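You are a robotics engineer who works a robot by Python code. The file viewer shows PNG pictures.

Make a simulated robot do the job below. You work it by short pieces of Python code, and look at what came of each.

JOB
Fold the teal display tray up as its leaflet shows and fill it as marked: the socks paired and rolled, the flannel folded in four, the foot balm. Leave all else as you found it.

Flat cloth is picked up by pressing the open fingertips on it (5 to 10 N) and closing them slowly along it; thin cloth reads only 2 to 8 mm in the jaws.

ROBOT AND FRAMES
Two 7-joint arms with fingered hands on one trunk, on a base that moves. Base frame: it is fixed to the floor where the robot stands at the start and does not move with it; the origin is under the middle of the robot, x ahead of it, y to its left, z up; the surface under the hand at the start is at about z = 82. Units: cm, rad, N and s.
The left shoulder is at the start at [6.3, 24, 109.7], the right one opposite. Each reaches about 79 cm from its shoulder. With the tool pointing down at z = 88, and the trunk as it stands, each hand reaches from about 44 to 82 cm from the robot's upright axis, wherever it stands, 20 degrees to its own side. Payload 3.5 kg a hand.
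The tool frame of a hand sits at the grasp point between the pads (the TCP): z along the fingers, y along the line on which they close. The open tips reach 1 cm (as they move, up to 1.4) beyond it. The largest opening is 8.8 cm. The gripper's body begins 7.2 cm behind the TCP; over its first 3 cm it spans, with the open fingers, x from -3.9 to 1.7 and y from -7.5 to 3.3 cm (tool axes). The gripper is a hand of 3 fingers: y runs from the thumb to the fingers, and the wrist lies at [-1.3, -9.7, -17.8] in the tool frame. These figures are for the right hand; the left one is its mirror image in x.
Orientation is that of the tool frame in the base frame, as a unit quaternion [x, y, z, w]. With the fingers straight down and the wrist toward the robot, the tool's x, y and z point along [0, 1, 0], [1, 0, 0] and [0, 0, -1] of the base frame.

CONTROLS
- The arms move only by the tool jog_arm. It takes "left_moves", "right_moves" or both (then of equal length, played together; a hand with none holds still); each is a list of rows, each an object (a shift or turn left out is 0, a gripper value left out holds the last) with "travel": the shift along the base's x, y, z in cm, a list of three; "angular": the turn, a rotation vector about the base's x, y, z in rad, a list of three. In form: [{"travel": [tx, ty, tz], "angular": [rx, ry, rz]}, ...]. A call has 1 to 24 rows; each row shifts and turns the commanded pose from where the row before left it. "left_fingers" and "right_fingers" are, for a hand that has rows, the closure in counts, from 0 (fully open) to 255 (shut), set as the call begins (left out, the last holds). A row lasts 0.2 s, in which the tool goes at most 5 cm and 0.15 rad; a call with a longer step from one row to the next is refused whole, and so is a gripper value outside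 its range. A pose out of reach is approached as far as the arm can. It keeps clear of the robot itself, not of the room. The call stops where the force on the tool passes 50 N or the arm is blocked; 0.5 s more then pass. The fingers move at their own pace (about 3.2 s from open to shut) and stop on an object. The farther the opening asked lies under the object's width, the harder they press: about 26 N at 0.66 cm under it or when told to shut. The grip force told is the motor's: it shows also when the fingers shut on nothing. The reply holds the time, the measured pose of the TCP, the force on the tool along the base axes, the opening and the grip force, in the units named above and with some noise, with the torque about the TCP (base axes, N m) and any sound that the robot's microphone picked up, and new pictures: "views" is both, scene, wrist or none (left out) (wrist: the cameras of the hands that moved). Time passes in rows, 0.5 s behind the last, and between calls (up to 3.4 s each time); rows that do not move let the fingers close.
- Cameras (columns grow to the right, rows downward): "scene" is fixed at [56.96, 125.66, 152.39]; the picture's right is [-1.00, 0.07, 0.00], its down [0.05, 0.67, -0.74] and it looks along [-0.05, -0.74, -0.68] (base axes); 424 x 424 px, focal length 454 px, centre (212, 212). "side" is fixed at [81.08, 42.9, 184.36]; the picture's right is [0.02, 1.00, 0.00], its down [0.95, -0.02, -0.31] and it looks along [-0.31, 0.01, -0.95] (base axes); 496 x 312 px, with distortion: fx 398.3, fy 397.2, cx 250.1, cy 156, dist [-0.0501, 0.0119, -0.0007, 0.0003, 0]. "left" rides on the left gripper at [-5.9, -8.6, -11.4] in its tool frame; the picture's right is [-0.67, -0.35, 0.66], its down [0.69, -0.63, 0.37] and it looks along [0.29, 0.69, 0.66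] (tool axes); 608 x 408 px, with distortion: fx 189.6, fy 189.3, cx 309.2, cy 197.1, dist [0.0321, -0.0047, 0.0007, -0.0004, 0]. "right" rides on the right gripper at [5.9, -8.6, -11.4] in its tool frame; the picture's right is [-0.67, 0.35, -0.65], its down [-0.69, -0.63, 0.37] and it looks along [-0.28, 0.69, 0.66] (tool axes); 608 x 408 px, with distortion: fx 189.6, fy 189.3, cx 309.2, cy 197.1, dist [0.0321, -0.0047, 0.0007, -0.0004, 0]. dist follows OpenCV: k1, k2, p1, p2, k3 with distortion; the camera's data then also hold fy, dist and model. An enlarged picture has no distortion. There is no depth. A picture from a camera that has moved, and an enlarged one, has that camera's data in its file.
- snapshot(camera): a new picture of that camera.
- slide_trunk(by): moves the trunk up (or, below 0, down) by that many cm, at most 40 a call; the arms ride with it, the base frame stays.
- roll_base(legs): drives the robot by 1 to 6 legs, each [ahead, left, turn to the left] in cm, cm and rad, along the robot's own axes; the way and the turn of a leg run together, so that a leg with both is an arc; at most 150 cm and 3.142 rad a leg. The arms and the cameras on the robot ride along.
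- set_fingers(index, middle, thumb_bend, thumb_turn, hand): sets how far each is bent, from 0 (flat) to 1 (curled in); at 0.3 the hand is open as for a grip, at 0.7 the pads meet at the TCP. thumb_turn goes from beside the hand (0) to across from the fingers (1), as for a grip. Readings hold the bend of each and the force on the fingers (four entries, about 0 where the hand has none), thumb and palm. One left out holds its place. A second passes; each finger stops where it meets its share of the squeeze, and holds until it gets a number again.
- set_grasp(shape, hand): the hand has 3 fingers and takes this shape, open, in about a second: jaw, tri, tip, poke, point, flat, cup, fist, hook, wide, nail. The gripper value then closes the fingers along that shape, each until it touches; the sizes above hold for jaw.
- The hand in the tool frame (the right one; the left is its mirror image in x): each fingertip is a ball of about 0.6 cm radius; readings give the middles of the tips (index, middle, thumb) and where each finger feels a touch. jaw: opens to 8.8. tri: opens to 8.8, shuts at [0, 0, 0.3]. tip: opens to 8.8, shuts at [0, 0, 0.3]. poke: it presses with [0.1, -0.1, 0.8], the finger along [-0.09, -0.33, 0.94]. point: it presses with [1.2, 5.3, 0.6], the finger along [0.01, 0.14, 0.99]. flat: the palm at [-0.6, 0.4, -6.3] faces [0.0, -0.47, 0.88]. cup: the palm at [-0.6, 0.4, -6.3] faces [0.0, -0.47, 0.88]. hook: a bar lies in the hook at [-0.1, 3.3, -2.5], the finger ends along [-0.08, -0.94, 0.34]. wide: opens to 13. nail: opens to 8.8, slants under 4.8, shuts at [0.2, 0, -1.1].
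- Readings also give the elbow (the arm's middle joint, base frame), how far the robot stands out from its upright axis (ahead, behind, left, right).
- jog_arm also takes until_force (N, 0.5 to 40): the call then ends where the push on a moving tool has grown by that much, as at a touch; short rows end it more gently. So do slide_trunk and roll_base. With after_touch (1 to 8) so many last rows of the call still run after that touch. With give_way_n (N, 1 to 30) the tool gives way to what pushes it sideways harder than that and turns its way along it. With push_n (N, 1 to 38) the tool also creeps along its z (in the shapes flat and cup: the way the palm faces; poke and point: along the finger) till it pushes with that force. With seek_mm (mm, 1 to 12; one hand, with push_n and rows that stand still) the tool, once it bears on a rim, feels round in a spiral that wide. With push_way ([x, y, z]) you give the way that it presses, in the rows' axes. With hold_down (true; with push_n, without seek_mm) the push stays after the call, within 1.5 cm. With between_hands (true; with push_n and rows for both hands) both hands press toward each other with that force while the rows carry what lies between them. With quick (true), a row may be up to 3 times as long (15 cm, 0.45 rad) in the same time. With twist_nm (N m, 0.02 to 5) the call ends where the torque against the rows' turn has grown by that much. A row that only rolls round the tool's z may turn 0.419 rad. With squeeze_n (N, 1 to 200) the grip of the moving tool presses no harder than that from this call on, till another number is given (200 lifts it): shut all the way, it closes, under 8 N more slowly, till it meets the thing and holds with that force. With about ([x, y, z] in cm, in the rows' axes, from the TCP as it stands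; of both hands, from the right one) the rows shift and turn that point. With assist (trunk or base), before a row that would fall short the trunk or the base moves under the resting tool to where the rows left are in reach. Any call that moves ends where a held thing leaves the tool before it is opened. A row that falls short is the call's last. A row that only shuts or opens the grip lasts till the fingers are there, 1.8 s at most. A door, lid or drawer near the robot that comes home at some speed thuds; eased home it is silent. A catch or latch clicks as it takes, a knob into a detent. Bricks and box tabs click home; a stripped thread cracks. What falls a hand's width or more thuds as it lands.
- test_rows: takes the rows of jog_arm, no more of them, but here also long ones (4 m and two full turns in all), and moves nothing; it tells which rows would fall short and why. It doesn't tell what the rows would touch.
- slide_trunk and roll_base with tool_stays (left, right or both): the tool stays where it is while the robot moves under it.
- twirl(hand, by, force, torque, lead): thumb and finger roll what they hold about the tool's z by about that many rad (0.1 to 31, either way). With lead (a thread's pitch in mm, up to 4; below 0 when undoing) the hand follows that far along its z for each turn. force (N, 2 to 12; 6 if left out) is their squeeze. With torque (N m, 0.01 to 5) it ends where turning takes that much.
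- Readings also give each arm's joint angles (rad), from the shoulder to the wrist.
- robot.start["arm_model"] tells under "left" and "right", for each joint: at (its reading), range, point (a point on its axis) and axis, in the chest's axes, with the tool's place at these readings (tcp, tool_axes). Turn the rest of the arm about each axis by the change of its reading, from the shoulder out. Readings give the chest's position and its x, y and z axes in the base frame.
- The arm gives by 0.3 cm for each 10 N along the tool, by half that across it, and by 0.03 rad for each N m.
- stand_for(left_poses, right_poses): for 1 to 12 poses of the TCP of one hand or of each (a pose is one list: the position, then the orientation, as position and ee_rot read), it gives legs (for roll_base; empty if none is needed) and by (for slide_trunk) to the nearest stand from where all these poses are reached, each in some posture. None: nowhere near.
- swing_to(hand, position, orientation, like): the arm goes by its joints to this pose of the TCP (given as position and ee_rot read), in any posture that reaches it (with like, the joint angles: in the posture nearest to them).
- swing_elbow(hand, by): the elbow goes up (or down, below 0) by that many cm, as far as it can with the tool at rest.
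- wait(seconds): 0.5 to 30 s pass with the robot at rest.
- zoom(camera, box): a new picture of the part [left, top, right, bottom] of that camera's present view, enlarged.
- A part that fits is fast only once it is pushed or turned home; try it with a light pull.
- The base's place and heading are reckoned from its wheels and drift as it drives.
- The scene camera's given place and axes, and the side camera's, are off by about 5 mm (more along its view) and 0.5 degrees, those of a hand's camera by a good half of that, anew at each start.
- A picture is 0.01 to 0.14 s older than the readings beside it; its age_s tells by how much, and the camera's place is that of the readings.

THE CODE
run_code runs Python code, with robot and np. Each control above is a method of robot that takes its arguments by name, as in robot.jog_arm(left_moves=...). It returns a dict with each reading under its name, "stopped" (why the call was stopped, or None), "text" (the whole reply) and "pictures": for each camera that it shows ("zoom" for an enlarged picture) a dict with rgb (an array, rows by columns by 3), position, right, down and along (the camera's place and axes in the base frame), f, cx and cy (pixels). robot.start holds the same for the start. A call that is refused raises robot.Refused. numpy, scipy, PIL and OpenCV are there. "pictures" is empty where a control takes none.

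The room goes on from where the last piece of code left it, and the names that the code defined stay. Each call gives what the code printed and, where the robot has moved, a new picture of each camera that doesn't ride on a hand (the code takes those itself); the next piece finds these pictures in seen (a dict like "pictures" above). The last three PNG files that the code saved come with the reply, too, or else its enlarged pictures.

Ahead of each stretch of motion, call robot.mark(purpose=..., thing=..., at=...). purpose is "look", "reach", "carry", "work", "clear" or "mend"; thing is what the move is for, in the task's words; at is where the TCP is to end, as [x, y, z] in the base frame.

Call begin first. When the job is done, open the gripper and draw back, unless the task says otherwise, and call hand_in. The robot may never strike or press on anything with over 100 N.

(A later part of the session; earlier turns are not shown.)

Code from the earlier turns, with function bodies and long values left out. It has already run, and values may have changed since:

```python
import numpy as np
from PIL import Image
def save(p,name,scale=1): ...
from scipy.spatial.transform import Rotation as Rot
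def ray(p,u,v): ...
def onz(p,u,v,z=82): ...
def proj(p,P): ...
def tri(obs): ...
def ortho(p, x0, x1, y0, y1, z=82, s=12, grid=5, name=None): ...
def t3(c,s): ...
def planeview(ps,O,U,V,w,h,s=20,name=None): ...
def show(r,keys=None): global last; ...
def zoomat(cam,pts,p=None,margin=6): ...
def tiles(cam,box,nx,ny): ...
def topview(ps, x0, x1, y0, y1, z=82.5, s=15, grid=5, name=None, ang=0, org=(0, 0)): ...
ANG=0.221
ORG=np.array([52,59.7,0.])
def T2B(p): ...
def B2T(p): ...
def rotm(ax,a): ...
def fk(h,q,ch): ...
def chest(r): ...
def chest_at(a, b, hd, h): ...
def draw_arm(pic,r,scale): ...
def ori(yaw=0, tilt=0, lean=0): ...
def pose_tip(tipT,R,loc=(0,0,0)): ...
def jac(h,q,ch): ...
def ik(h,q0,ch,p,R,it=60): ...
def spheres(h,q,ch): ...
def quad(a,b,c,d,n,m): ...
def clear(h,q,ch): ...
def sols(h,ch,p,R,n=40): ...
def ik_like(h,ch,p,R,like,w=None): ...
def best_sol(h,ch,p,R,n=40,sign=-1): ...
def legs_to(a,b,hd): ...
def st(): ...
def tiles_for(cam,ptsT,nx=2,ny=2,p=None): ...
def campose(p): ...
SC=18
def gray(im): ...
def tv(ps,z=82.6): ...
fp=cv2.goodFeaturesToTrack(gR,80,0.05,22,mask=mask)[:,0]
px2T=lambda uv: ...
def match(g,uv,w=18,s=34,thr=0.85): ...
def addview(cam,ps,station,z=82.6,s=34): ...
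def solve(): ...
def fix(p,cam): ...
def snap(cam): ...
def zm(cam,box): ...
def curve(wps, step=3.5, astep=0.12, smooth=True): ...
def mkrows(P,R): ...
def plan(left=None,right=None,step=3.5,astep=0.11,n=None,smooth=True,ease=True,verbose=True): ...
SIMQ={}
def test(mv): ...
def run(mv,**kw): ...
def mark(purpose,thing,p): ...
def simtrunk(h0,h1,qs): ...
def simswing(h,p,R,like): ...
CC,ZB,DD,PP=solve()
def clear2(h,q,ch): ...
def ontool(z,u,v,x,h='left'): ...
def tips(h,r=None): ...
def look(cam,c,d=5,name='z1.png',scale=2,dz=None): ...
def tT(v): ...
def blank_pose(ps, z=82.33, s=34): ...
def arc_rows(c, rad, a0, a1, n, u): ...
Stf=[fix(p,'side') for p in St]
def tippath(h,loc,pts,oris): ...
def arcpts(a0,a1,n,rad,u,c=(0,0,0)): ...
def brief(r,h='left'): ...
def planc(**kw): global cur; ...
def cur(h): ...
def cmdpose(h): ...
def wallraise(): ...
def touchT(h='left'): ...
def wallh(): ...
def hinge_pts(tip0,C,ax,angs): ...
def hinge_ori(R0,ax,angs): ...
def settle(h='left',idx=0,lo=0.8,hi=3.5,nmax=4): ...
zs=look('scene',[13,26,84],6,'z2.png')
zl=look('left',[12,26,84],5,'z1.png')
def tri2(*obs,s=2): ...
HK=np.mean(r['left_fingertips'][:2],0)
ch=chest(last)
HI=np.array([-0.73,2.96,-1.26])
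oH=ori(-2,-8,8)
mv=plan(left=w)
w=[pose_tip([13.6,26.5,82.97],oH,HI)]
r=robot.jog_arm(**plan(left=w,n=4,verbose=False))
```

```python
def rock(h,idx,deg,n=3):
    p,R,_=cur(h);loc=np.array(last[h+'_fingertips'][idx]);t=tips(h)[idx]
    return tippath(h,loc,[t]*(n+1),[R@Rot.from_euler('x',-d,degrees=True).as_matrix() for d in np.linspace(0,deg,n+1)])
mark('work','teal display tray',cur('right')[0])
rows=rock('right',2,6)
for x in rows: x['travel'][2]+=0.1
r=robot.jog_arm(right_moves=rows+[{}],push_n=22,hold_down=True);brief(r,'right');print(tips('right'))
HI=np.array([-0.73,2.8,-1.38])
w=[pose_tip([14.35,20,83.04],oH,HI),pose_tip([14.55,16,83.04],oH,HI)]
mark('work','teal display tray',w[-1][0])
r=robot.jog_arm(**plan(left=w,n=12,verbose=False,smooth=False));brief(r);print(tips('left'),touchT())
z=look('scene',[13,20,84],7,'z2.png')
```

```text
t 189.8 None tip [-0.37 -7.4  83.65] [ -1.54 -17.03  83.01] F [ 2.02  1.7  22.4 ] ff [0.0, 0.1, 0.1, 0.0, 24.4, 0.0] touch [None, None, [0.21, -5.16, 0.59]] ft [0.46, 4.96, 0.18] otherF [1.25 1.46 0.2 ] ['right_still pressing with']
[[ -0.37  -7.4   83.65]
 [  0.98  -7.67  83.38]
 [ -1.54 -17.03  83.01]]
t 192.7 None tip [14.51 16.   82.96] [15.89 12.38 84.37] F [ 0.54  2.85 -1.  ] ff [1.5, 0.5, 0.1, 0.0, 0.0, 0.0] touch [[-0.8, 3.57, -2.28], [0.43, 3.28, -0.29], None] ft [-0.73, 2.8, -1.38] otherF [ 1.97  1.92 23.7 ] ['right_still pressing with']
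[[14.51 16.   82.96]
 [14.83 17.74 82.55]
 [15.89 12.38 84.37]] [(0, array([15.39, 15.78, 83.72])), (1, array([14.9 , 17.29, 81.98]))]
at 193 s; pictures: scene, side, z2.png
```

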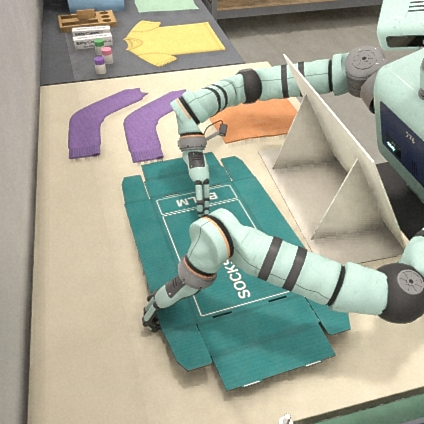

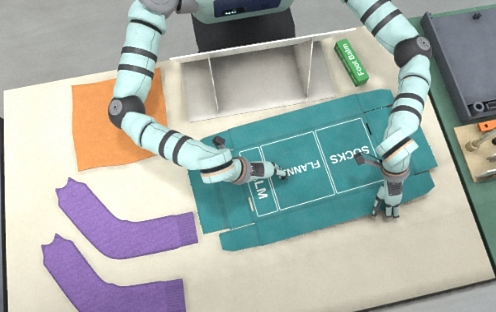

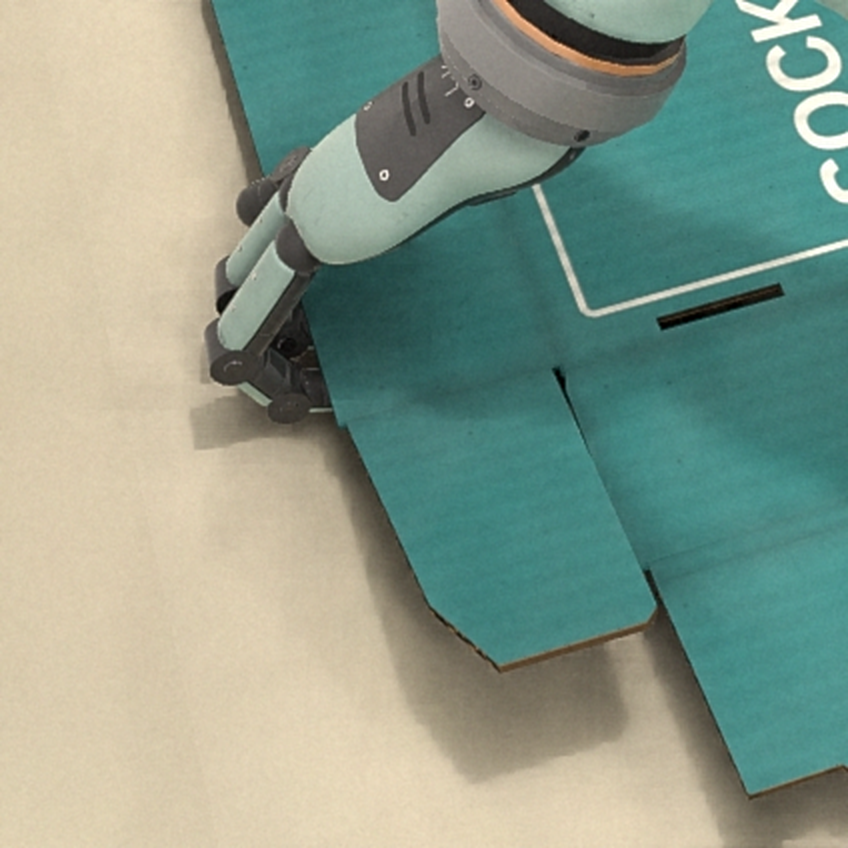

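```python
w=[pose_tip([14.85,7,83.06],ori(-3,-8,7),HI)]
mark('work','teal display tray',w[-1][0])
r=robot.jog_arm(**plan(left=w,n=7));brief(r);print(tips('left'),touchT(),r['right_finger forces'])
rows=rock('right',2,-8.5,4)
r=robot.jog_arm(right_moves=rows+[{}]*4,push_n=37,hold_down=True);brief(r);print(tips('right'),r['right_finger forces'],touchT())
z=look('scene',[13,15,84],9,'z2.png');print(blank_pose(tiles('side',[230,110,400,230],2,2)))
```

```text
sim left 7 rows; worst (2.7, 'palm', 'table', 1) margin 1.10 err 0.02 q [ 1.61  0.7  -0.92  1.15  1.43 -1.71  1.18] elb [-17.79  24.83  97.19]
t 194.7 None tip [14.95  6.91 83.06] [16.28  3.3  84.55] F [-0.63  3.11 -3.  ] ff [2.1, 0.0, 0.0, 0.0, 0.0, 0.0] touch [[-0.72, 3.41, -2.09], None, None] ft [-0.73, 2.8, -1.38] otherF [ 1.89  1.11 22.9 ] ['right_still pressing with']
[[14.95  6.91 83.06]
 [15.32  8.55 82.75]
 [16.28  3.3  84.55]] [(0, array([15.65,  6.8 , 83.67]))] [0.0, 0.0, 0.0, 0.1, 24.8, 0.1]
t 196.9 None tip [14.85  6.86 82.97] [16.19  3.24 84.44] F [-0.28  3.75 -6.5 ] ff [8.4, 3.0, 0.0, 0.0, 0.1, 0.0] touch [[-0.61, 2.89, -1.84], [0.49, 3.34, -0.31], None] ft [-0.73, 2.8, -1.38] otherF [-0.36 -9.35 37.8 ] ['right_still pressing with']
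[[ -0.32  -7.29  83.02]
 [  1.01  -7.53  82.93]
 [ -1.59 -16.98  82.98]] [0.0, 33.8, 0.0, 0.1, 4.9, 0.0] [(0, array([15.01,  6.91, 83.42])), (1, array([15.32,  8.18, 81.99]))]
(array([-0.58,  0.16]), np.float64(1.930122344814117), 22, np.float64(0.0545041177250134))
at 198 s; pictures: scene, side, z2.png
```

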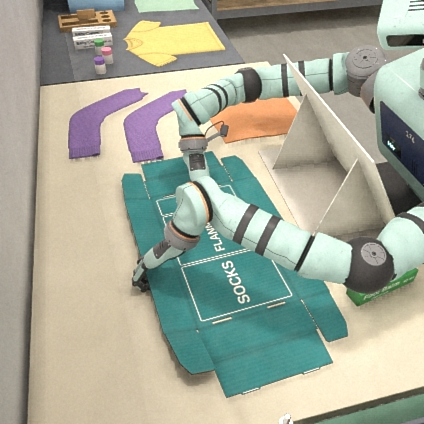

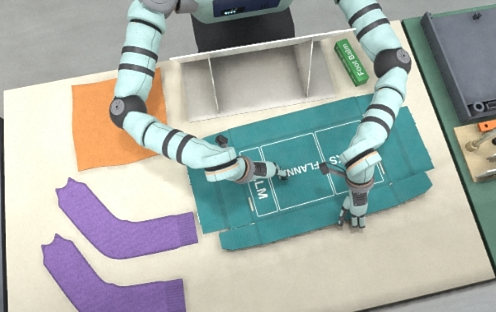

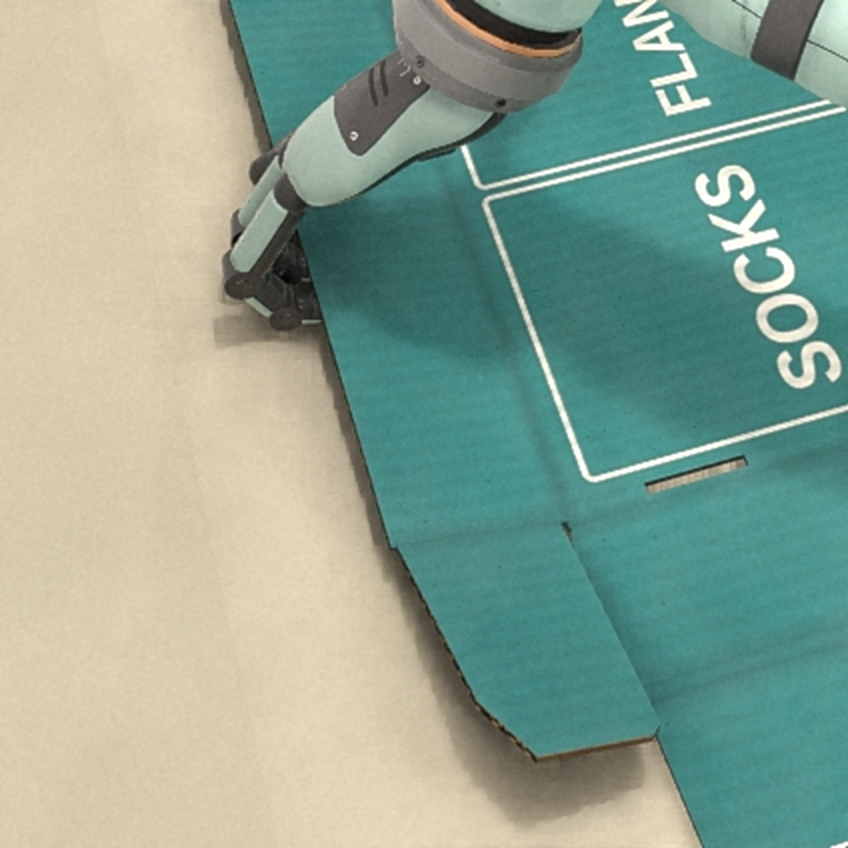

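```python
def turn_about(h,loc,rv_tool,n=3):
    p,R,_=cur(h);loc=np.array(loc);t=B2T(p+R@loc)
    return tippath(h,loc,[t]*(n+1),[R@Rot.from_rotvec(np.radians(rv_tool)*s).as_matrix() for s in np.linspace(0,1,n+1)])
mark('work','teal display tray',cur('right')[0])
rows=turn_about('right',np.array(last['right_fingertips'][1])+[0,0,0.6],[0,-9,0],3)
r=robot.jog_arm(right_moves=rows+[{}],push_n=38,hold_down=True);brief(r,'right');print(tips('right'))
def farpt(ang,b,rad):
    ac=BPc[0]+10.3-b*np.radians(BPc[1]);t=np.radians(ang);return np.array([ac+rad*np.cos(t),b,82.25+rad*np.sin(t)])
BPc=(-0.58,1.93)
w=[pose_tip(farpt(a,b,rad),ori(-3,-9,ln),HI) for a,b,rad,ln in [(15,6.4,5.3,9),(25,5.3,5.2,11),(35,4.2,5.15,11),(45,3.3,5.15,11)]]
mark('work','teal display tray',w[-1][0])
r=robot.jog_arm(**plan(left=w,n=10));brief(r);print(tips('left'),touchT(),r['right_finger forces'],clear2('left',cur('left')[2],chest(last)))
z=look('scene',[11,12,85],11,'z2.png');print(blank_pose(tiles('side',[230,110,400,230],2,2)))
```

```text
t 199.3 None tip [-0.53 -7.2  82.82] [ -1.77 -16.89  82.96] F [-3.63 -6.56 38.1 ] ff [1.0, 27.7, 0.0, 0.1, 10.8, 0.1] touch [[0.56, 4.95, 0.72], [-0.69, 5.2, 0.9], [0.31, -5.16, 0.6]] ft [0.45, 5.06, 0.18] otherF [ 1.15  3.74 -7.1 ] ['right_still pressing with']
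[[ -0.53  -7.2   82.82]
 [  0.93  -7.53  82.98]
 [ -1.77 -16.89  82.96]]
 sim left 10 rows; worst (1.1, 'upper', 'stand', 9) margin 0.99 err 0.01 q [ 1.7   0.63 -0.95  1.14  1.49 -1.87  1.28] elb [-17.24  21.84  99.02]
t 201.7 None tip [13.4   3.54 85.86] [14.74 -0.16 87.09] F [ 6.24  6.8  -8.5 ] ff [8.7, 0.0, 0.1, 0.0, 0.0, 0.0] touch [[-0.63, 2.45, -1.61], None, None] ft [-0.73, 2.8, -1.38] otherF [-1.67 -8.34 40.3 ] ['right_still pressing with']
[[13.4   3.54 85.86]
 [13.82  5.24 85.65]
 [14.74 -0.16 87.09]] [(0, array([13.1 ,  3.61, 86.16]))] [0.2, 31.2, 0.0, 0.0, 10.0, 0.0] (1.3, 'upper')
(array([-0.56,  0.17]), np.float64(1.8861106582904685), 18, np.float64(0.0293973276746895))
at 203 s; pictures: scene, side, z2.png
```

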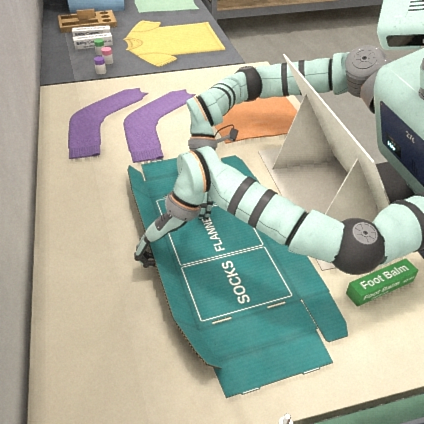

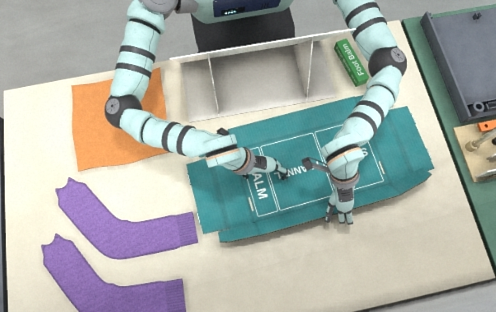

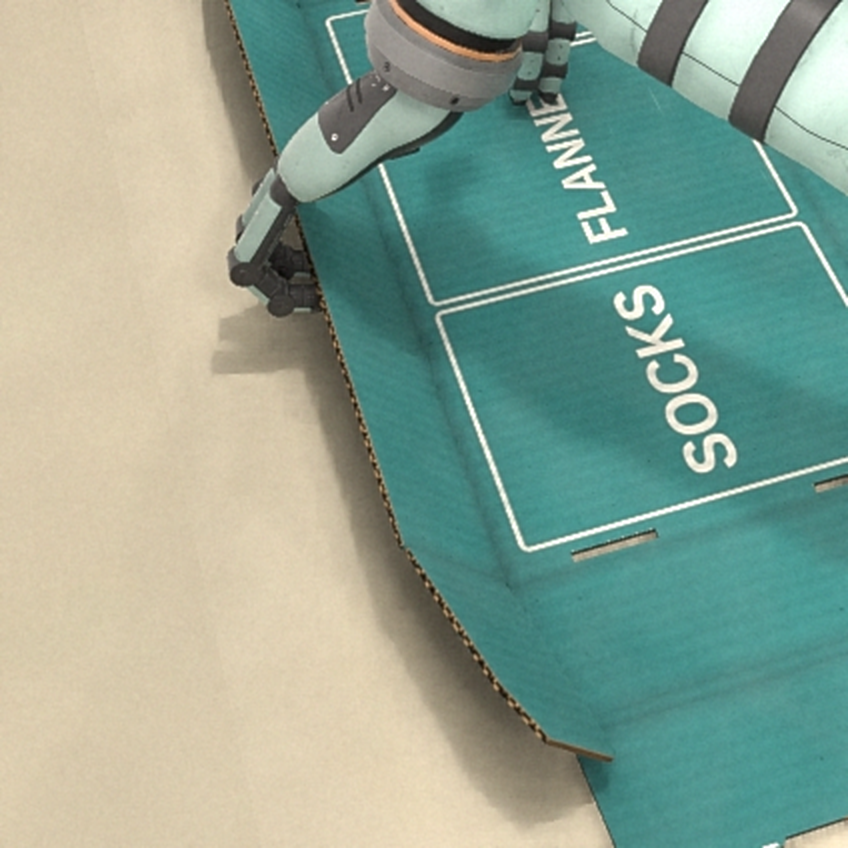

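```python
w=[pose_tip(farpt(a,3.5,5.15),ori(-3,-9,11),HI) for a in (55,65,75,85,95,105)]
mark('work','teal display tray',w[-1][0])
r=robot.jog_arm(**plan(left=w,n=10));brief(r);print(tips('left'),touchT(),r['right_finger forces'])
zs1=look('scene',[9,22,85],8,'z1.png');print(blank_pose(tiles('side',[230,110,400,230],2,2)))
w=[pose_tip(farpt(a,3.5,5.2),ori(-3,-9,11),HI) for a in (88,72)]
r=robot.jog_arm(**plan(left=w,n=4,verbose=False));brief(r)
zs=look('scene',[9,22,85],8,'z2.png');zd=look('side',[9,22,85],8,'z3.png')
```

```text
sim left 10 rows; worst (1.4, 'upper', 'stand', 1) margin 0.85 err 0.01 q [ 1.69  0.76 -0.99  1.45  1.64 -2.01  1.52] elb [-17.92  25.61  99.85]
t 205.3 None tip [ 8.68  3.26 87.66] [ 9.65 -0.48 88.92] F [13.18  2.57  0.7 ] ff [12.0, 0.0, 0.0, 0.0, 0.0, 0.0] touch [[-0.97, 2.85, -0.83], None, None] ft [-0.7, 3.12, -1.38] otherF [-1.87 -5.12 40.6 ] ['right_still pressing with']
[[ 8.68  3.26 87.66]
 [ 8.8   4.95 87.52]
 [ 9.65 -0.48 88.92]] [(0, array([ 8.32,  3.12, 87.12]))] [15.1, 19.1, 0.0, 0.1, 7.3, 0.1]
(array([-0.82,  0.25]), np.float64(2.5706085883912397), 23, np.float64(0.12115171026356464))
t 208.3 None tip [10.66  3.5  87.28] [12.26 -0.35 88.41] F [0.17 1.19 0.3 ] ff [2.2, 0.0, 0.0, 0.1, 0.1, 0.0] touch [[-0.71, 2.1, -1.39], None, None] ft [-0.62, 2.47, -1.41] otherF [-0.41 -2.27 36.7 ] ['right_still pressing with']
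at 209 s; pictures: scene, side, z1.png, z2.png, z3.png
```

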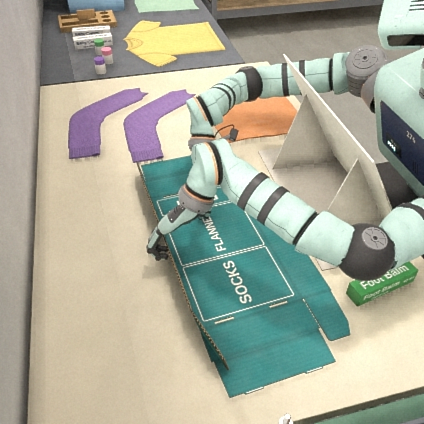

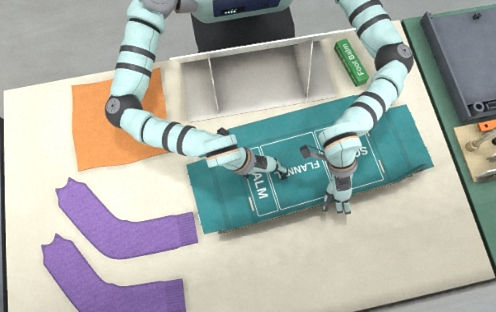

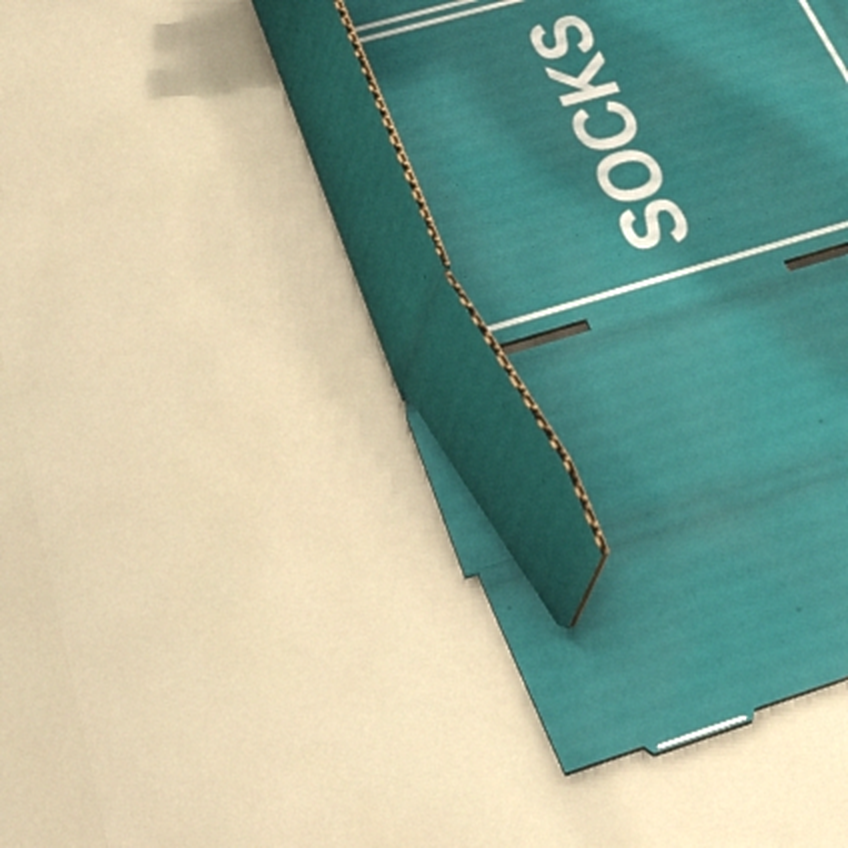

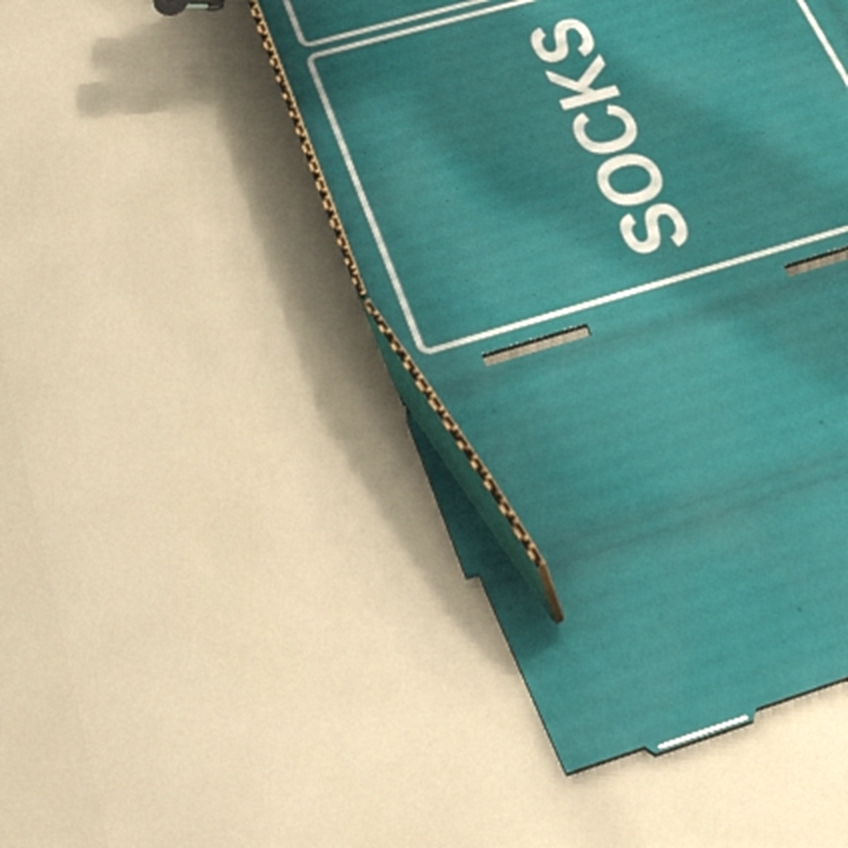

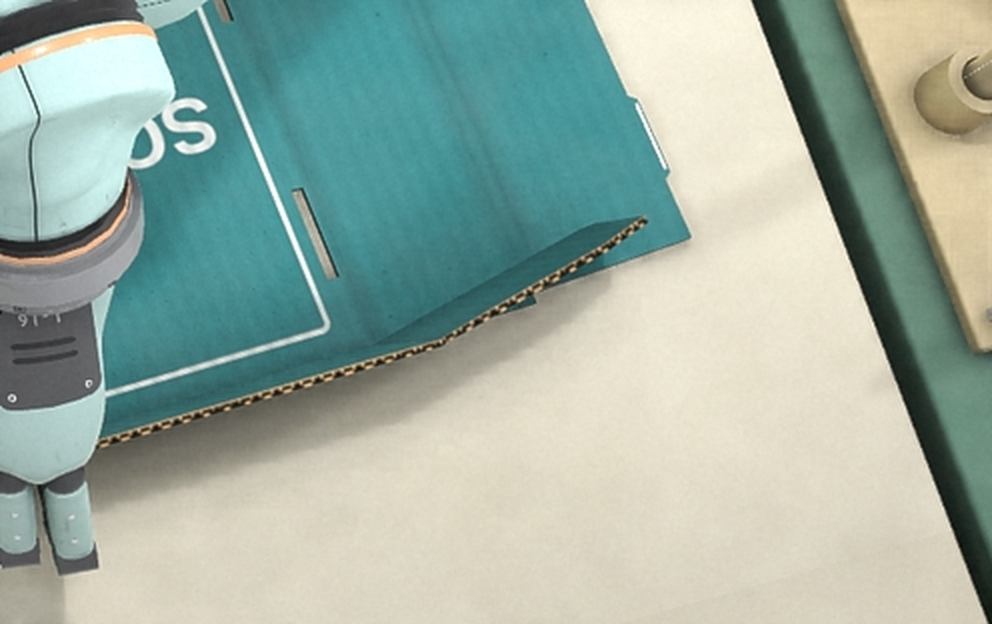

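```python
w=[pose_tip(t,ori(-3,-9,11),HI) for t in ([9.6,3.5,87.45],[8.3,3.5,87.5],[6.95,3.5,87.45])]
mark('work','teal display tray',w[-1][0])
r=robot.jog_arm(**plan(left=w,n=7));brief(r);print(tips('left'),touchT(),r['right_finger forces'])
zs1=look('scene',[9,22,85],8,'z1.png')
w=[pose_tip(t,ori(-3,-9,11),HI) for t in ([9.3,3.5,87.6],[11.3,4,88.0],[11.8,6,90.5])]
mark('clear','teal display tray',w[-1][0])
r=robot.jog_arm(**plan(left=w,n=6,verbose=False));brief(r)
zs=look('scene',[9,22,85],8,'z2.png');zd=look('side',[9,22,85],8,'z3.png');print(blank_pose(tiles('side',[230,110,400,230],2,2)))
```

```text
sim left 7 rows; worst (2.5, 'upper', 'stand', 1) margin 0.83 err 0.01 q [ 1.69  0.79 -0.99  1.51  1.67 -2.03  1.58] elb [-18.25  26.28 100.09]
t 211.1 None tip [ 7.53  3.76 87.19] [ 8.54  0.01 88.56] F [17.35  1.94  0.7 ] ff [12.6, 0.9, 0.0, 0.0, 0.1, 0.0] touch [[-1.03, 2.9, -0.66], [0.53, 2.78, -0.29], None] ft [-0.7, 3.13, -1.27] otherF [-4.3  -3.65 39.1 ] ['right_still pressing with']
[[ 7.53  3.76 87.19]
 [ 7.54  5.35 87.16]
 [ 8.54  0.01 88.56]] [(0, array([ 7.19,  3.57, 86.57])), (1, array([ 7.14,  5.18, 86.52]))] [33.3, 0.4, 0.0, 0.0, 7.7, 0.0]
t 213.8 None tip [11.51  5.95 90.4 ] [12.87  2.18 91.52] F [-0.99 -0.29 -0.1 ] ff [0.1, 0.1, 0.1, 0.0, 0.1, 0.1] touch None ft [-0.69, 2.71, -1.42] otherF [-5.83 -0.84 36.2 ] ['right_still pressing with']
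(array([-1.31,  0.39]), np.float64(3.900255269697607), 24, np.float64(0.062196419541486136))
at 215 s; pictures: scene, side, z1.png, z2.png, z3.png
```

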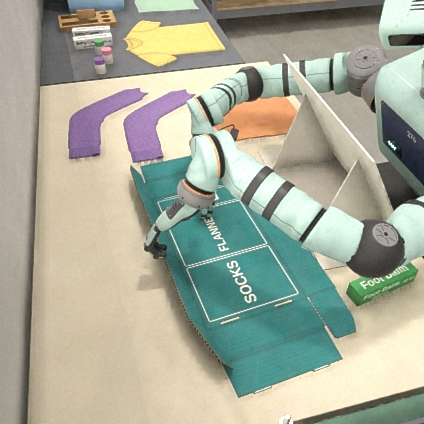

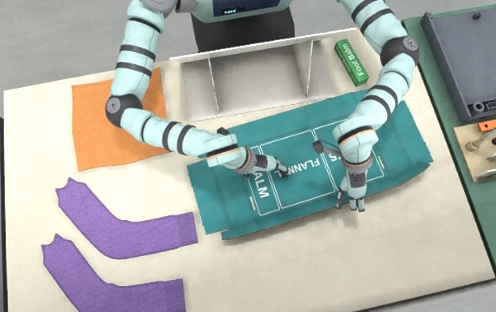

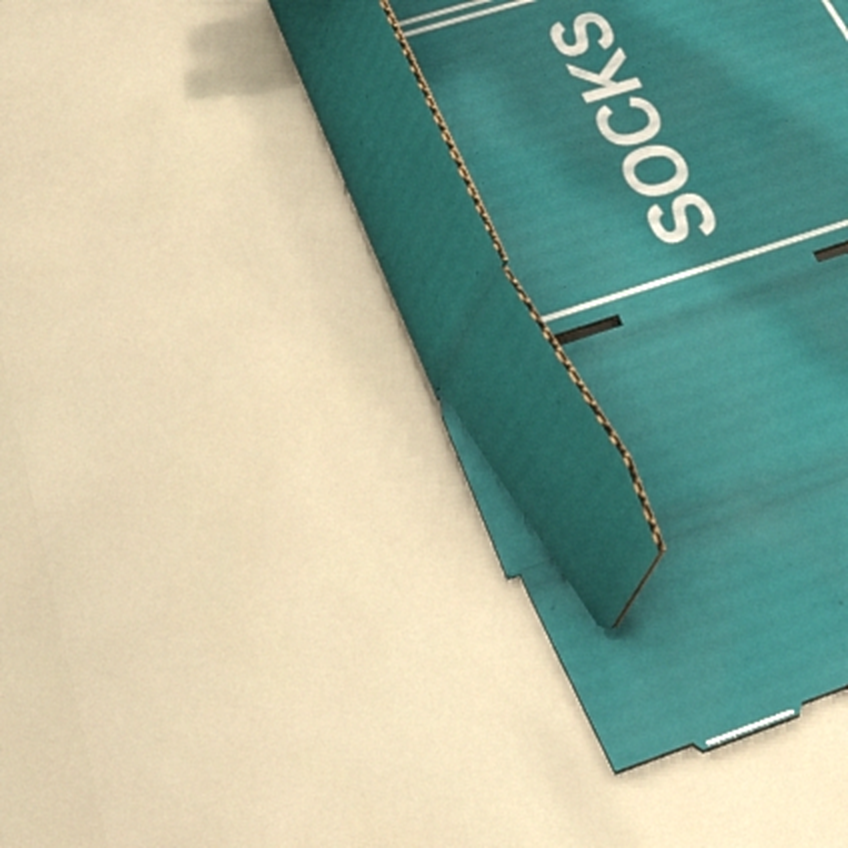

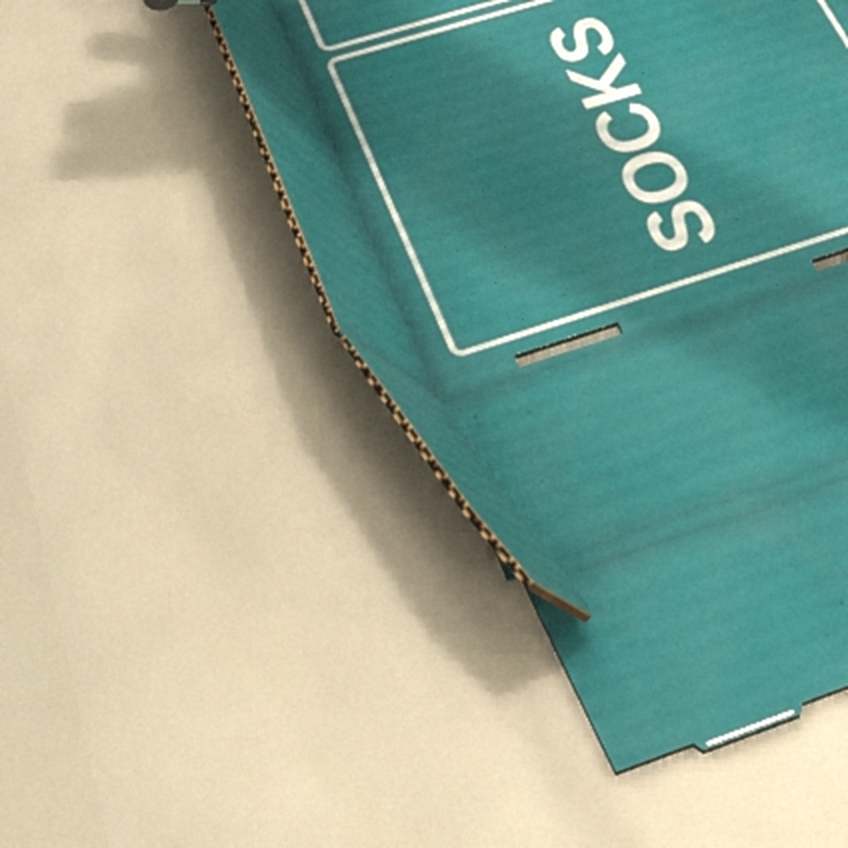

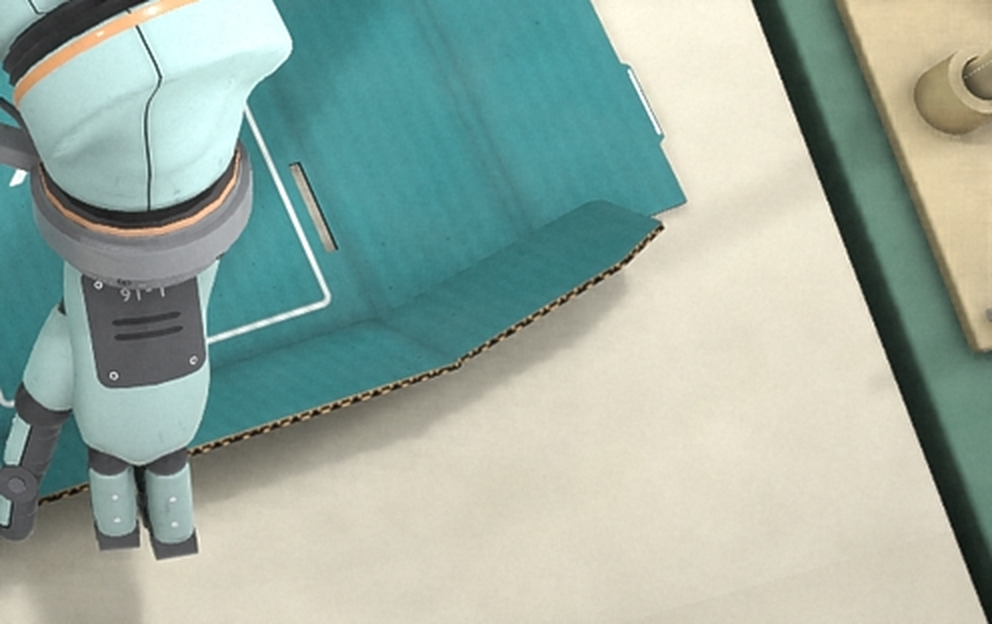

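```python
print('wall corner',tri2((zs,339,333),(zd,457,364)));print('ear top tip',tri2((zs,528,582),(zd,662,226)));print('ear bottom tip',tri2((zs,588,617),(zd,608,202)));print('root',tri2((zs,440,400),(zd,372,317)))
St3=tiles('side',[160,20,450,270],3,3)
a=topview(Stf,-42,-10,-32,32,z=82.33,s=20,grid=5,ang=ANG,org=ORG);b=topview(St3,-42,-10,-32,32,z=82.33,s=20,grid=5,ang=ANG,org=ORG)
Image.fromarray(np.vstack([a,b])).save('o1.png')
z=look('right',[-18,10,82.3],5,'z1.png')
```

```text
wall corner (array([10.72, 20.2 , 87.51]), [0.02, 0.02])
ear top tip (array([ 7.54, 29.44, 87.09]), [0.01, 0.01])
ear bottom tip (array([ 5.63, 29.43, 84.05]), [0.02, 0.02])
root (array([ 7.47, 20.05, 82.17]), [0.01, 0.01])
at 220 s; pictures: o1.png, z1.png
```

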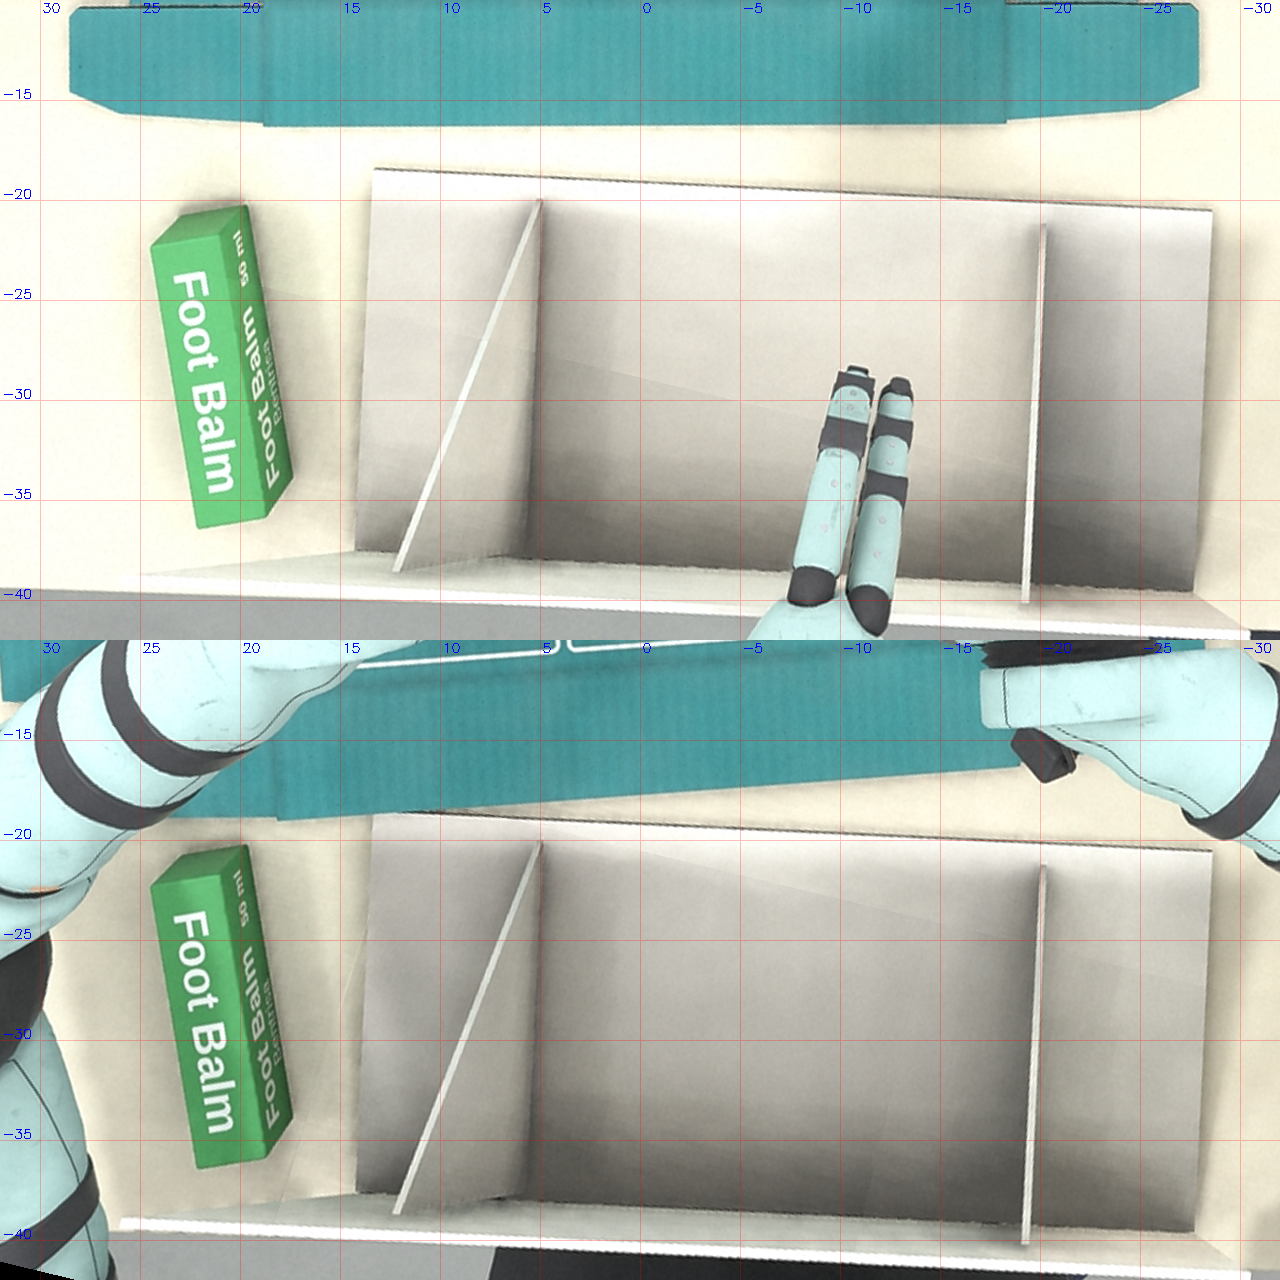

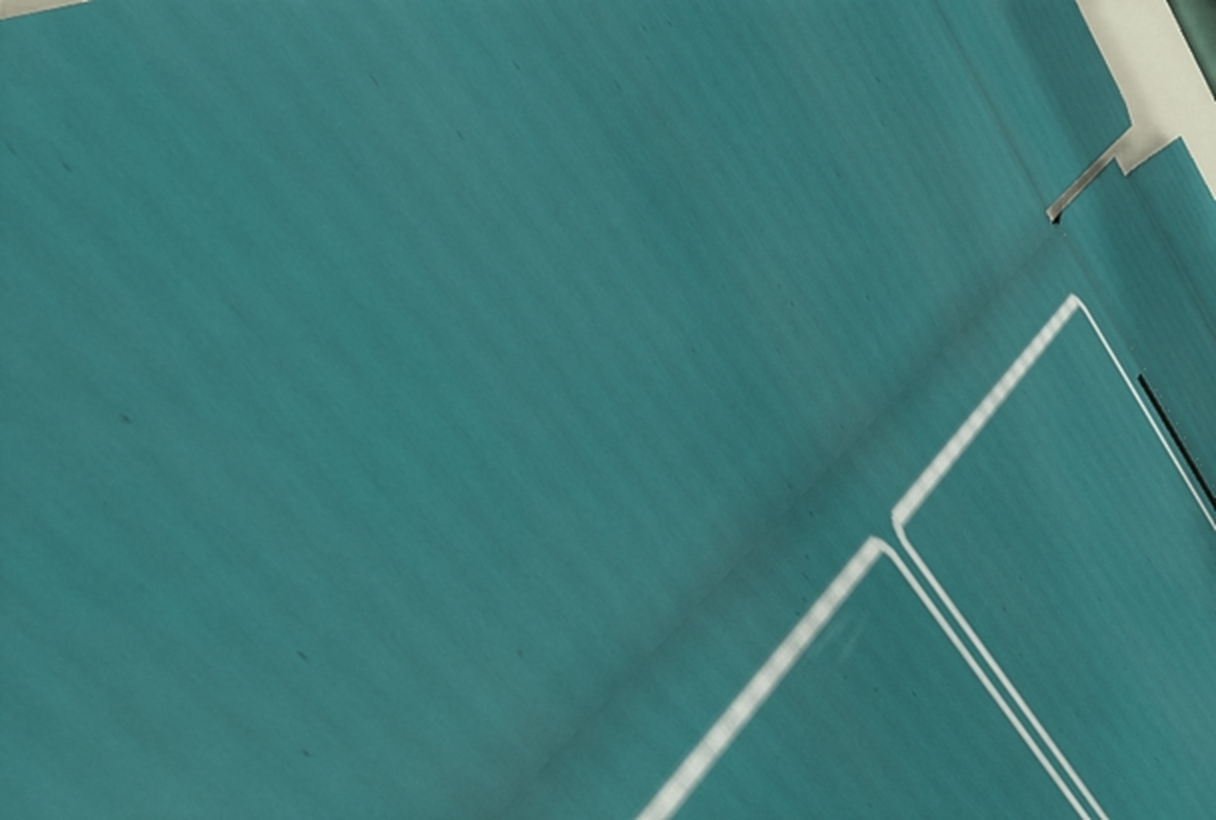

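```python
w=[pose_tip([8.5,9.5,90.3],ori(1,-5,9),HI),pose_tip([6.0,13,87.5],ori(4,0,8),HI),pose_tip([6.0,14,84.0],ori(4,0,8),HI)]
pr,Rr,_=cur('right');locR=np.array(last['right_fingertips'][0]);tR=tips('right')[0]
Rr2=Rr@Rot.from_euler('y',-4,degrees=True).as_matrix()
mark('reach','teal display tray',w[-1][0])
mv=planc(left=w,right=[pose_tip(tR+[0,0,-0.36],Rr2,locR)])
r=robot.jog_arm(**mv);brief(r);print(tips('right'),r['right_finger forces'])
Rz=Rot.from_euler('z',-8.4,degrees=True).as_matrix()
pr,Rr=cmdpose('right');pl,Rl,_=cur('left');tR=B2T(pr+Rr@locR)
wr=[pose_tip(tR+[4.4,0.8,0],Rz@Rr,locR)];wl=[pose_tip(tips('left')[0]+[8.3,0,0],Rz@Rl,HI)]
mv=planc(left=wl,right=wr,n=10);print(clear2('right',SIMQ['right'],chest(last)))
mark('carry','teal display tray',wr[0][0])
r=robot.jog_arm(**mv);brief(r);print(tips('right'),r['right_finger forces'])
def tv2(ps,z,g):
    c,s=np.cos(np.radians(g[2])),np.sin(np.radians(g[2]));o=T2B([g[0],g[1],0])
    return topview(ps,-25,25,-40,40,z=z,s=SC,grid=0,ang=ANG+np.radians(g[2]),org=o)
def blank2(g,ps=None,z=82.33):
    ps=ps or tiles('side',[210,90,420,260],3,2)
    for it in range(2):
        m=match(gray(tv2(ps,z,g)),fp,s=34 if it==0 else 12,thr=0.78);ids=list(m)
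        if len(ids)<4: print('no fit');return None
        A=B2T(np.c_[PP[ids],np.zeros(len(ids))])[:,:2];Bq=px2T(np.array([m[i] for i in ids]))
        rot=lambda th:np.array([[np.cos(th),-np.sin(th)],[np.sin(th),np.cos(th)]])
        Bq=Bq@rot(np.radians(g[2])).T+g[:2]
        a0,b0=A.mean(0),Bq.mean(0);H=(A-a0).T@(Bq-b0);th=np.arctan2(H[0,1]-H[1,0],H[0,0]+H[1,1]);t=b0-rot(th)@a0
        g=np.array([t[0],t[1],np.degrees(th)])
    print('blank',g,len(ids),round(np.abs(A@rot(th).T+t-Bq).max(),2));return g
G=blank2(np.array([4.1,1.2,-4.5]))
```

```text
sim left 4 rows; worst (3.6, 'palm', 'table', 4) margin 0.71 err 0.01 q [ 1.42  1.07 -0.92  1.8   1.42 -1.83  1.62] elb [-23.42  35.65  97.34]
 sim right 4 rows; worst (3.0, 'palm', 'table', 1) margin 0.88 err 0.02 q [ 1.43  0.82 -0.83  1.64  1.81 -1.35 -0.13] elb [-23.08 -43.47  93.9 ]
t 221.5 None tip [ 6.01 14.08 83.98] [ 7.65 10.59 85.58] F [-1.16 -1.07 -0.2 ] ff [0.0, 0.0, 0.0, 0.1, 0.0, 0.0] touch None ft [-0.69, 2.71, -1.42] otherF [-6.06  0.85 20.5 ] []
[[ -0.95  -7.5   82.81]
 [  0.4   -7.29  83.07]
 [ -2.16 -16.83  83.01]] [19.8, 0.0, 0.1, 0.0, 3.1, 0.0]
 sim left 10 rows; worst (3.5, 'palm', 'table', 1) margin 0.73 err 0.02 q [ 1.48  0.93 -0.88  1.39  1.33 -1.55  1.12] elb [-20.92  31.97  96.61]
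 sim right 10 rows; worst (2.3, 'upper', 'stand', 10) margin 0.88 err 0.00 q [ 1.49  0.75 -0.86  1.5   1.71 -1.32 -0.03] elb [-21.67 -41.09  94.31]
(2.3, 'upper')
t 223.9 None tip [14.09 14.02 84.06] [15.2  10.33 85.65] F [-4.17  1.04 -0.1 ] ff [0.0, 2.3, 0.0, 0.0, 0.0, 0.1] touch [None, [0.81, 4.9, -0.84], None] ft [-0.69, 2.71, -1.42] otherF [-7.28 -1.85 22.2 ] []
[[  3.38  -7.01  82.71]
 [  4.87  -6.74  83.2 ]
 [  0.86 -16.06  82.95]] [24.9, 0.1, 0.1, 0.0, 0.0, 0.1]
blank [ 3.91  0.91 -4.06] 34 0.02
at 224 s; pictures: scene, side, 514_zoom.png, 515_zoom.png, 516_zoom.png
```

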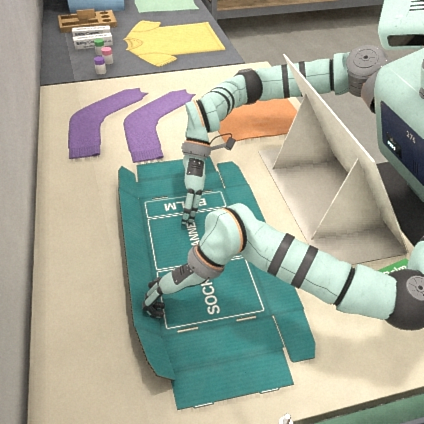

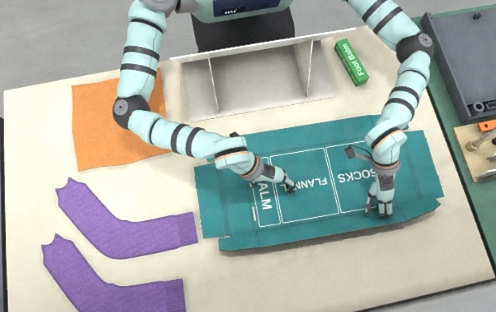

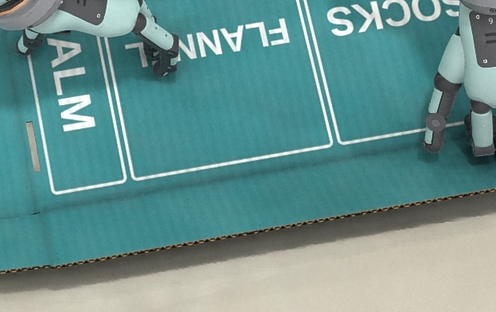

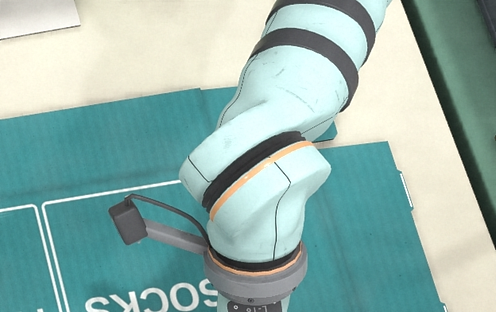

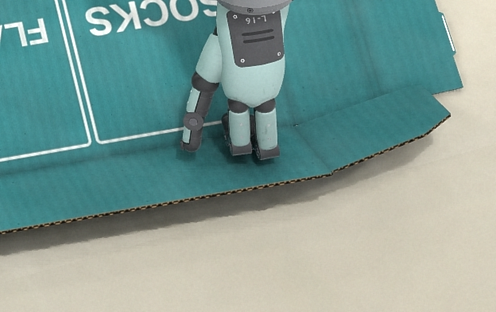

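```python
st()
s1=snap('scene'); s2=snap('side')
save(s1,'s1.png',2); save(s2,'s2.png',2)
```

```text
 robot T [-60.92  -5.28] -0.036 trunk [-10.0, 35.5]
  left T [11.46 15.09 82.73] q [ 1.48  0.93 -0.88  1.4   1.32 -1.56  1.13] elbT [-20.86  32.15  96.4 ] (3.7, 'palm', 'table')
  right T [  2.43 -11.23  83.18] q [ 1.49  0.76 -0.86  1.53  1.7  -1.32 -0.  ] elbT [-21.55 -41.18  94.5 ] (2.6, 'upper', 'stand')
at 227 s; pictures: s1.png, s2.png
```

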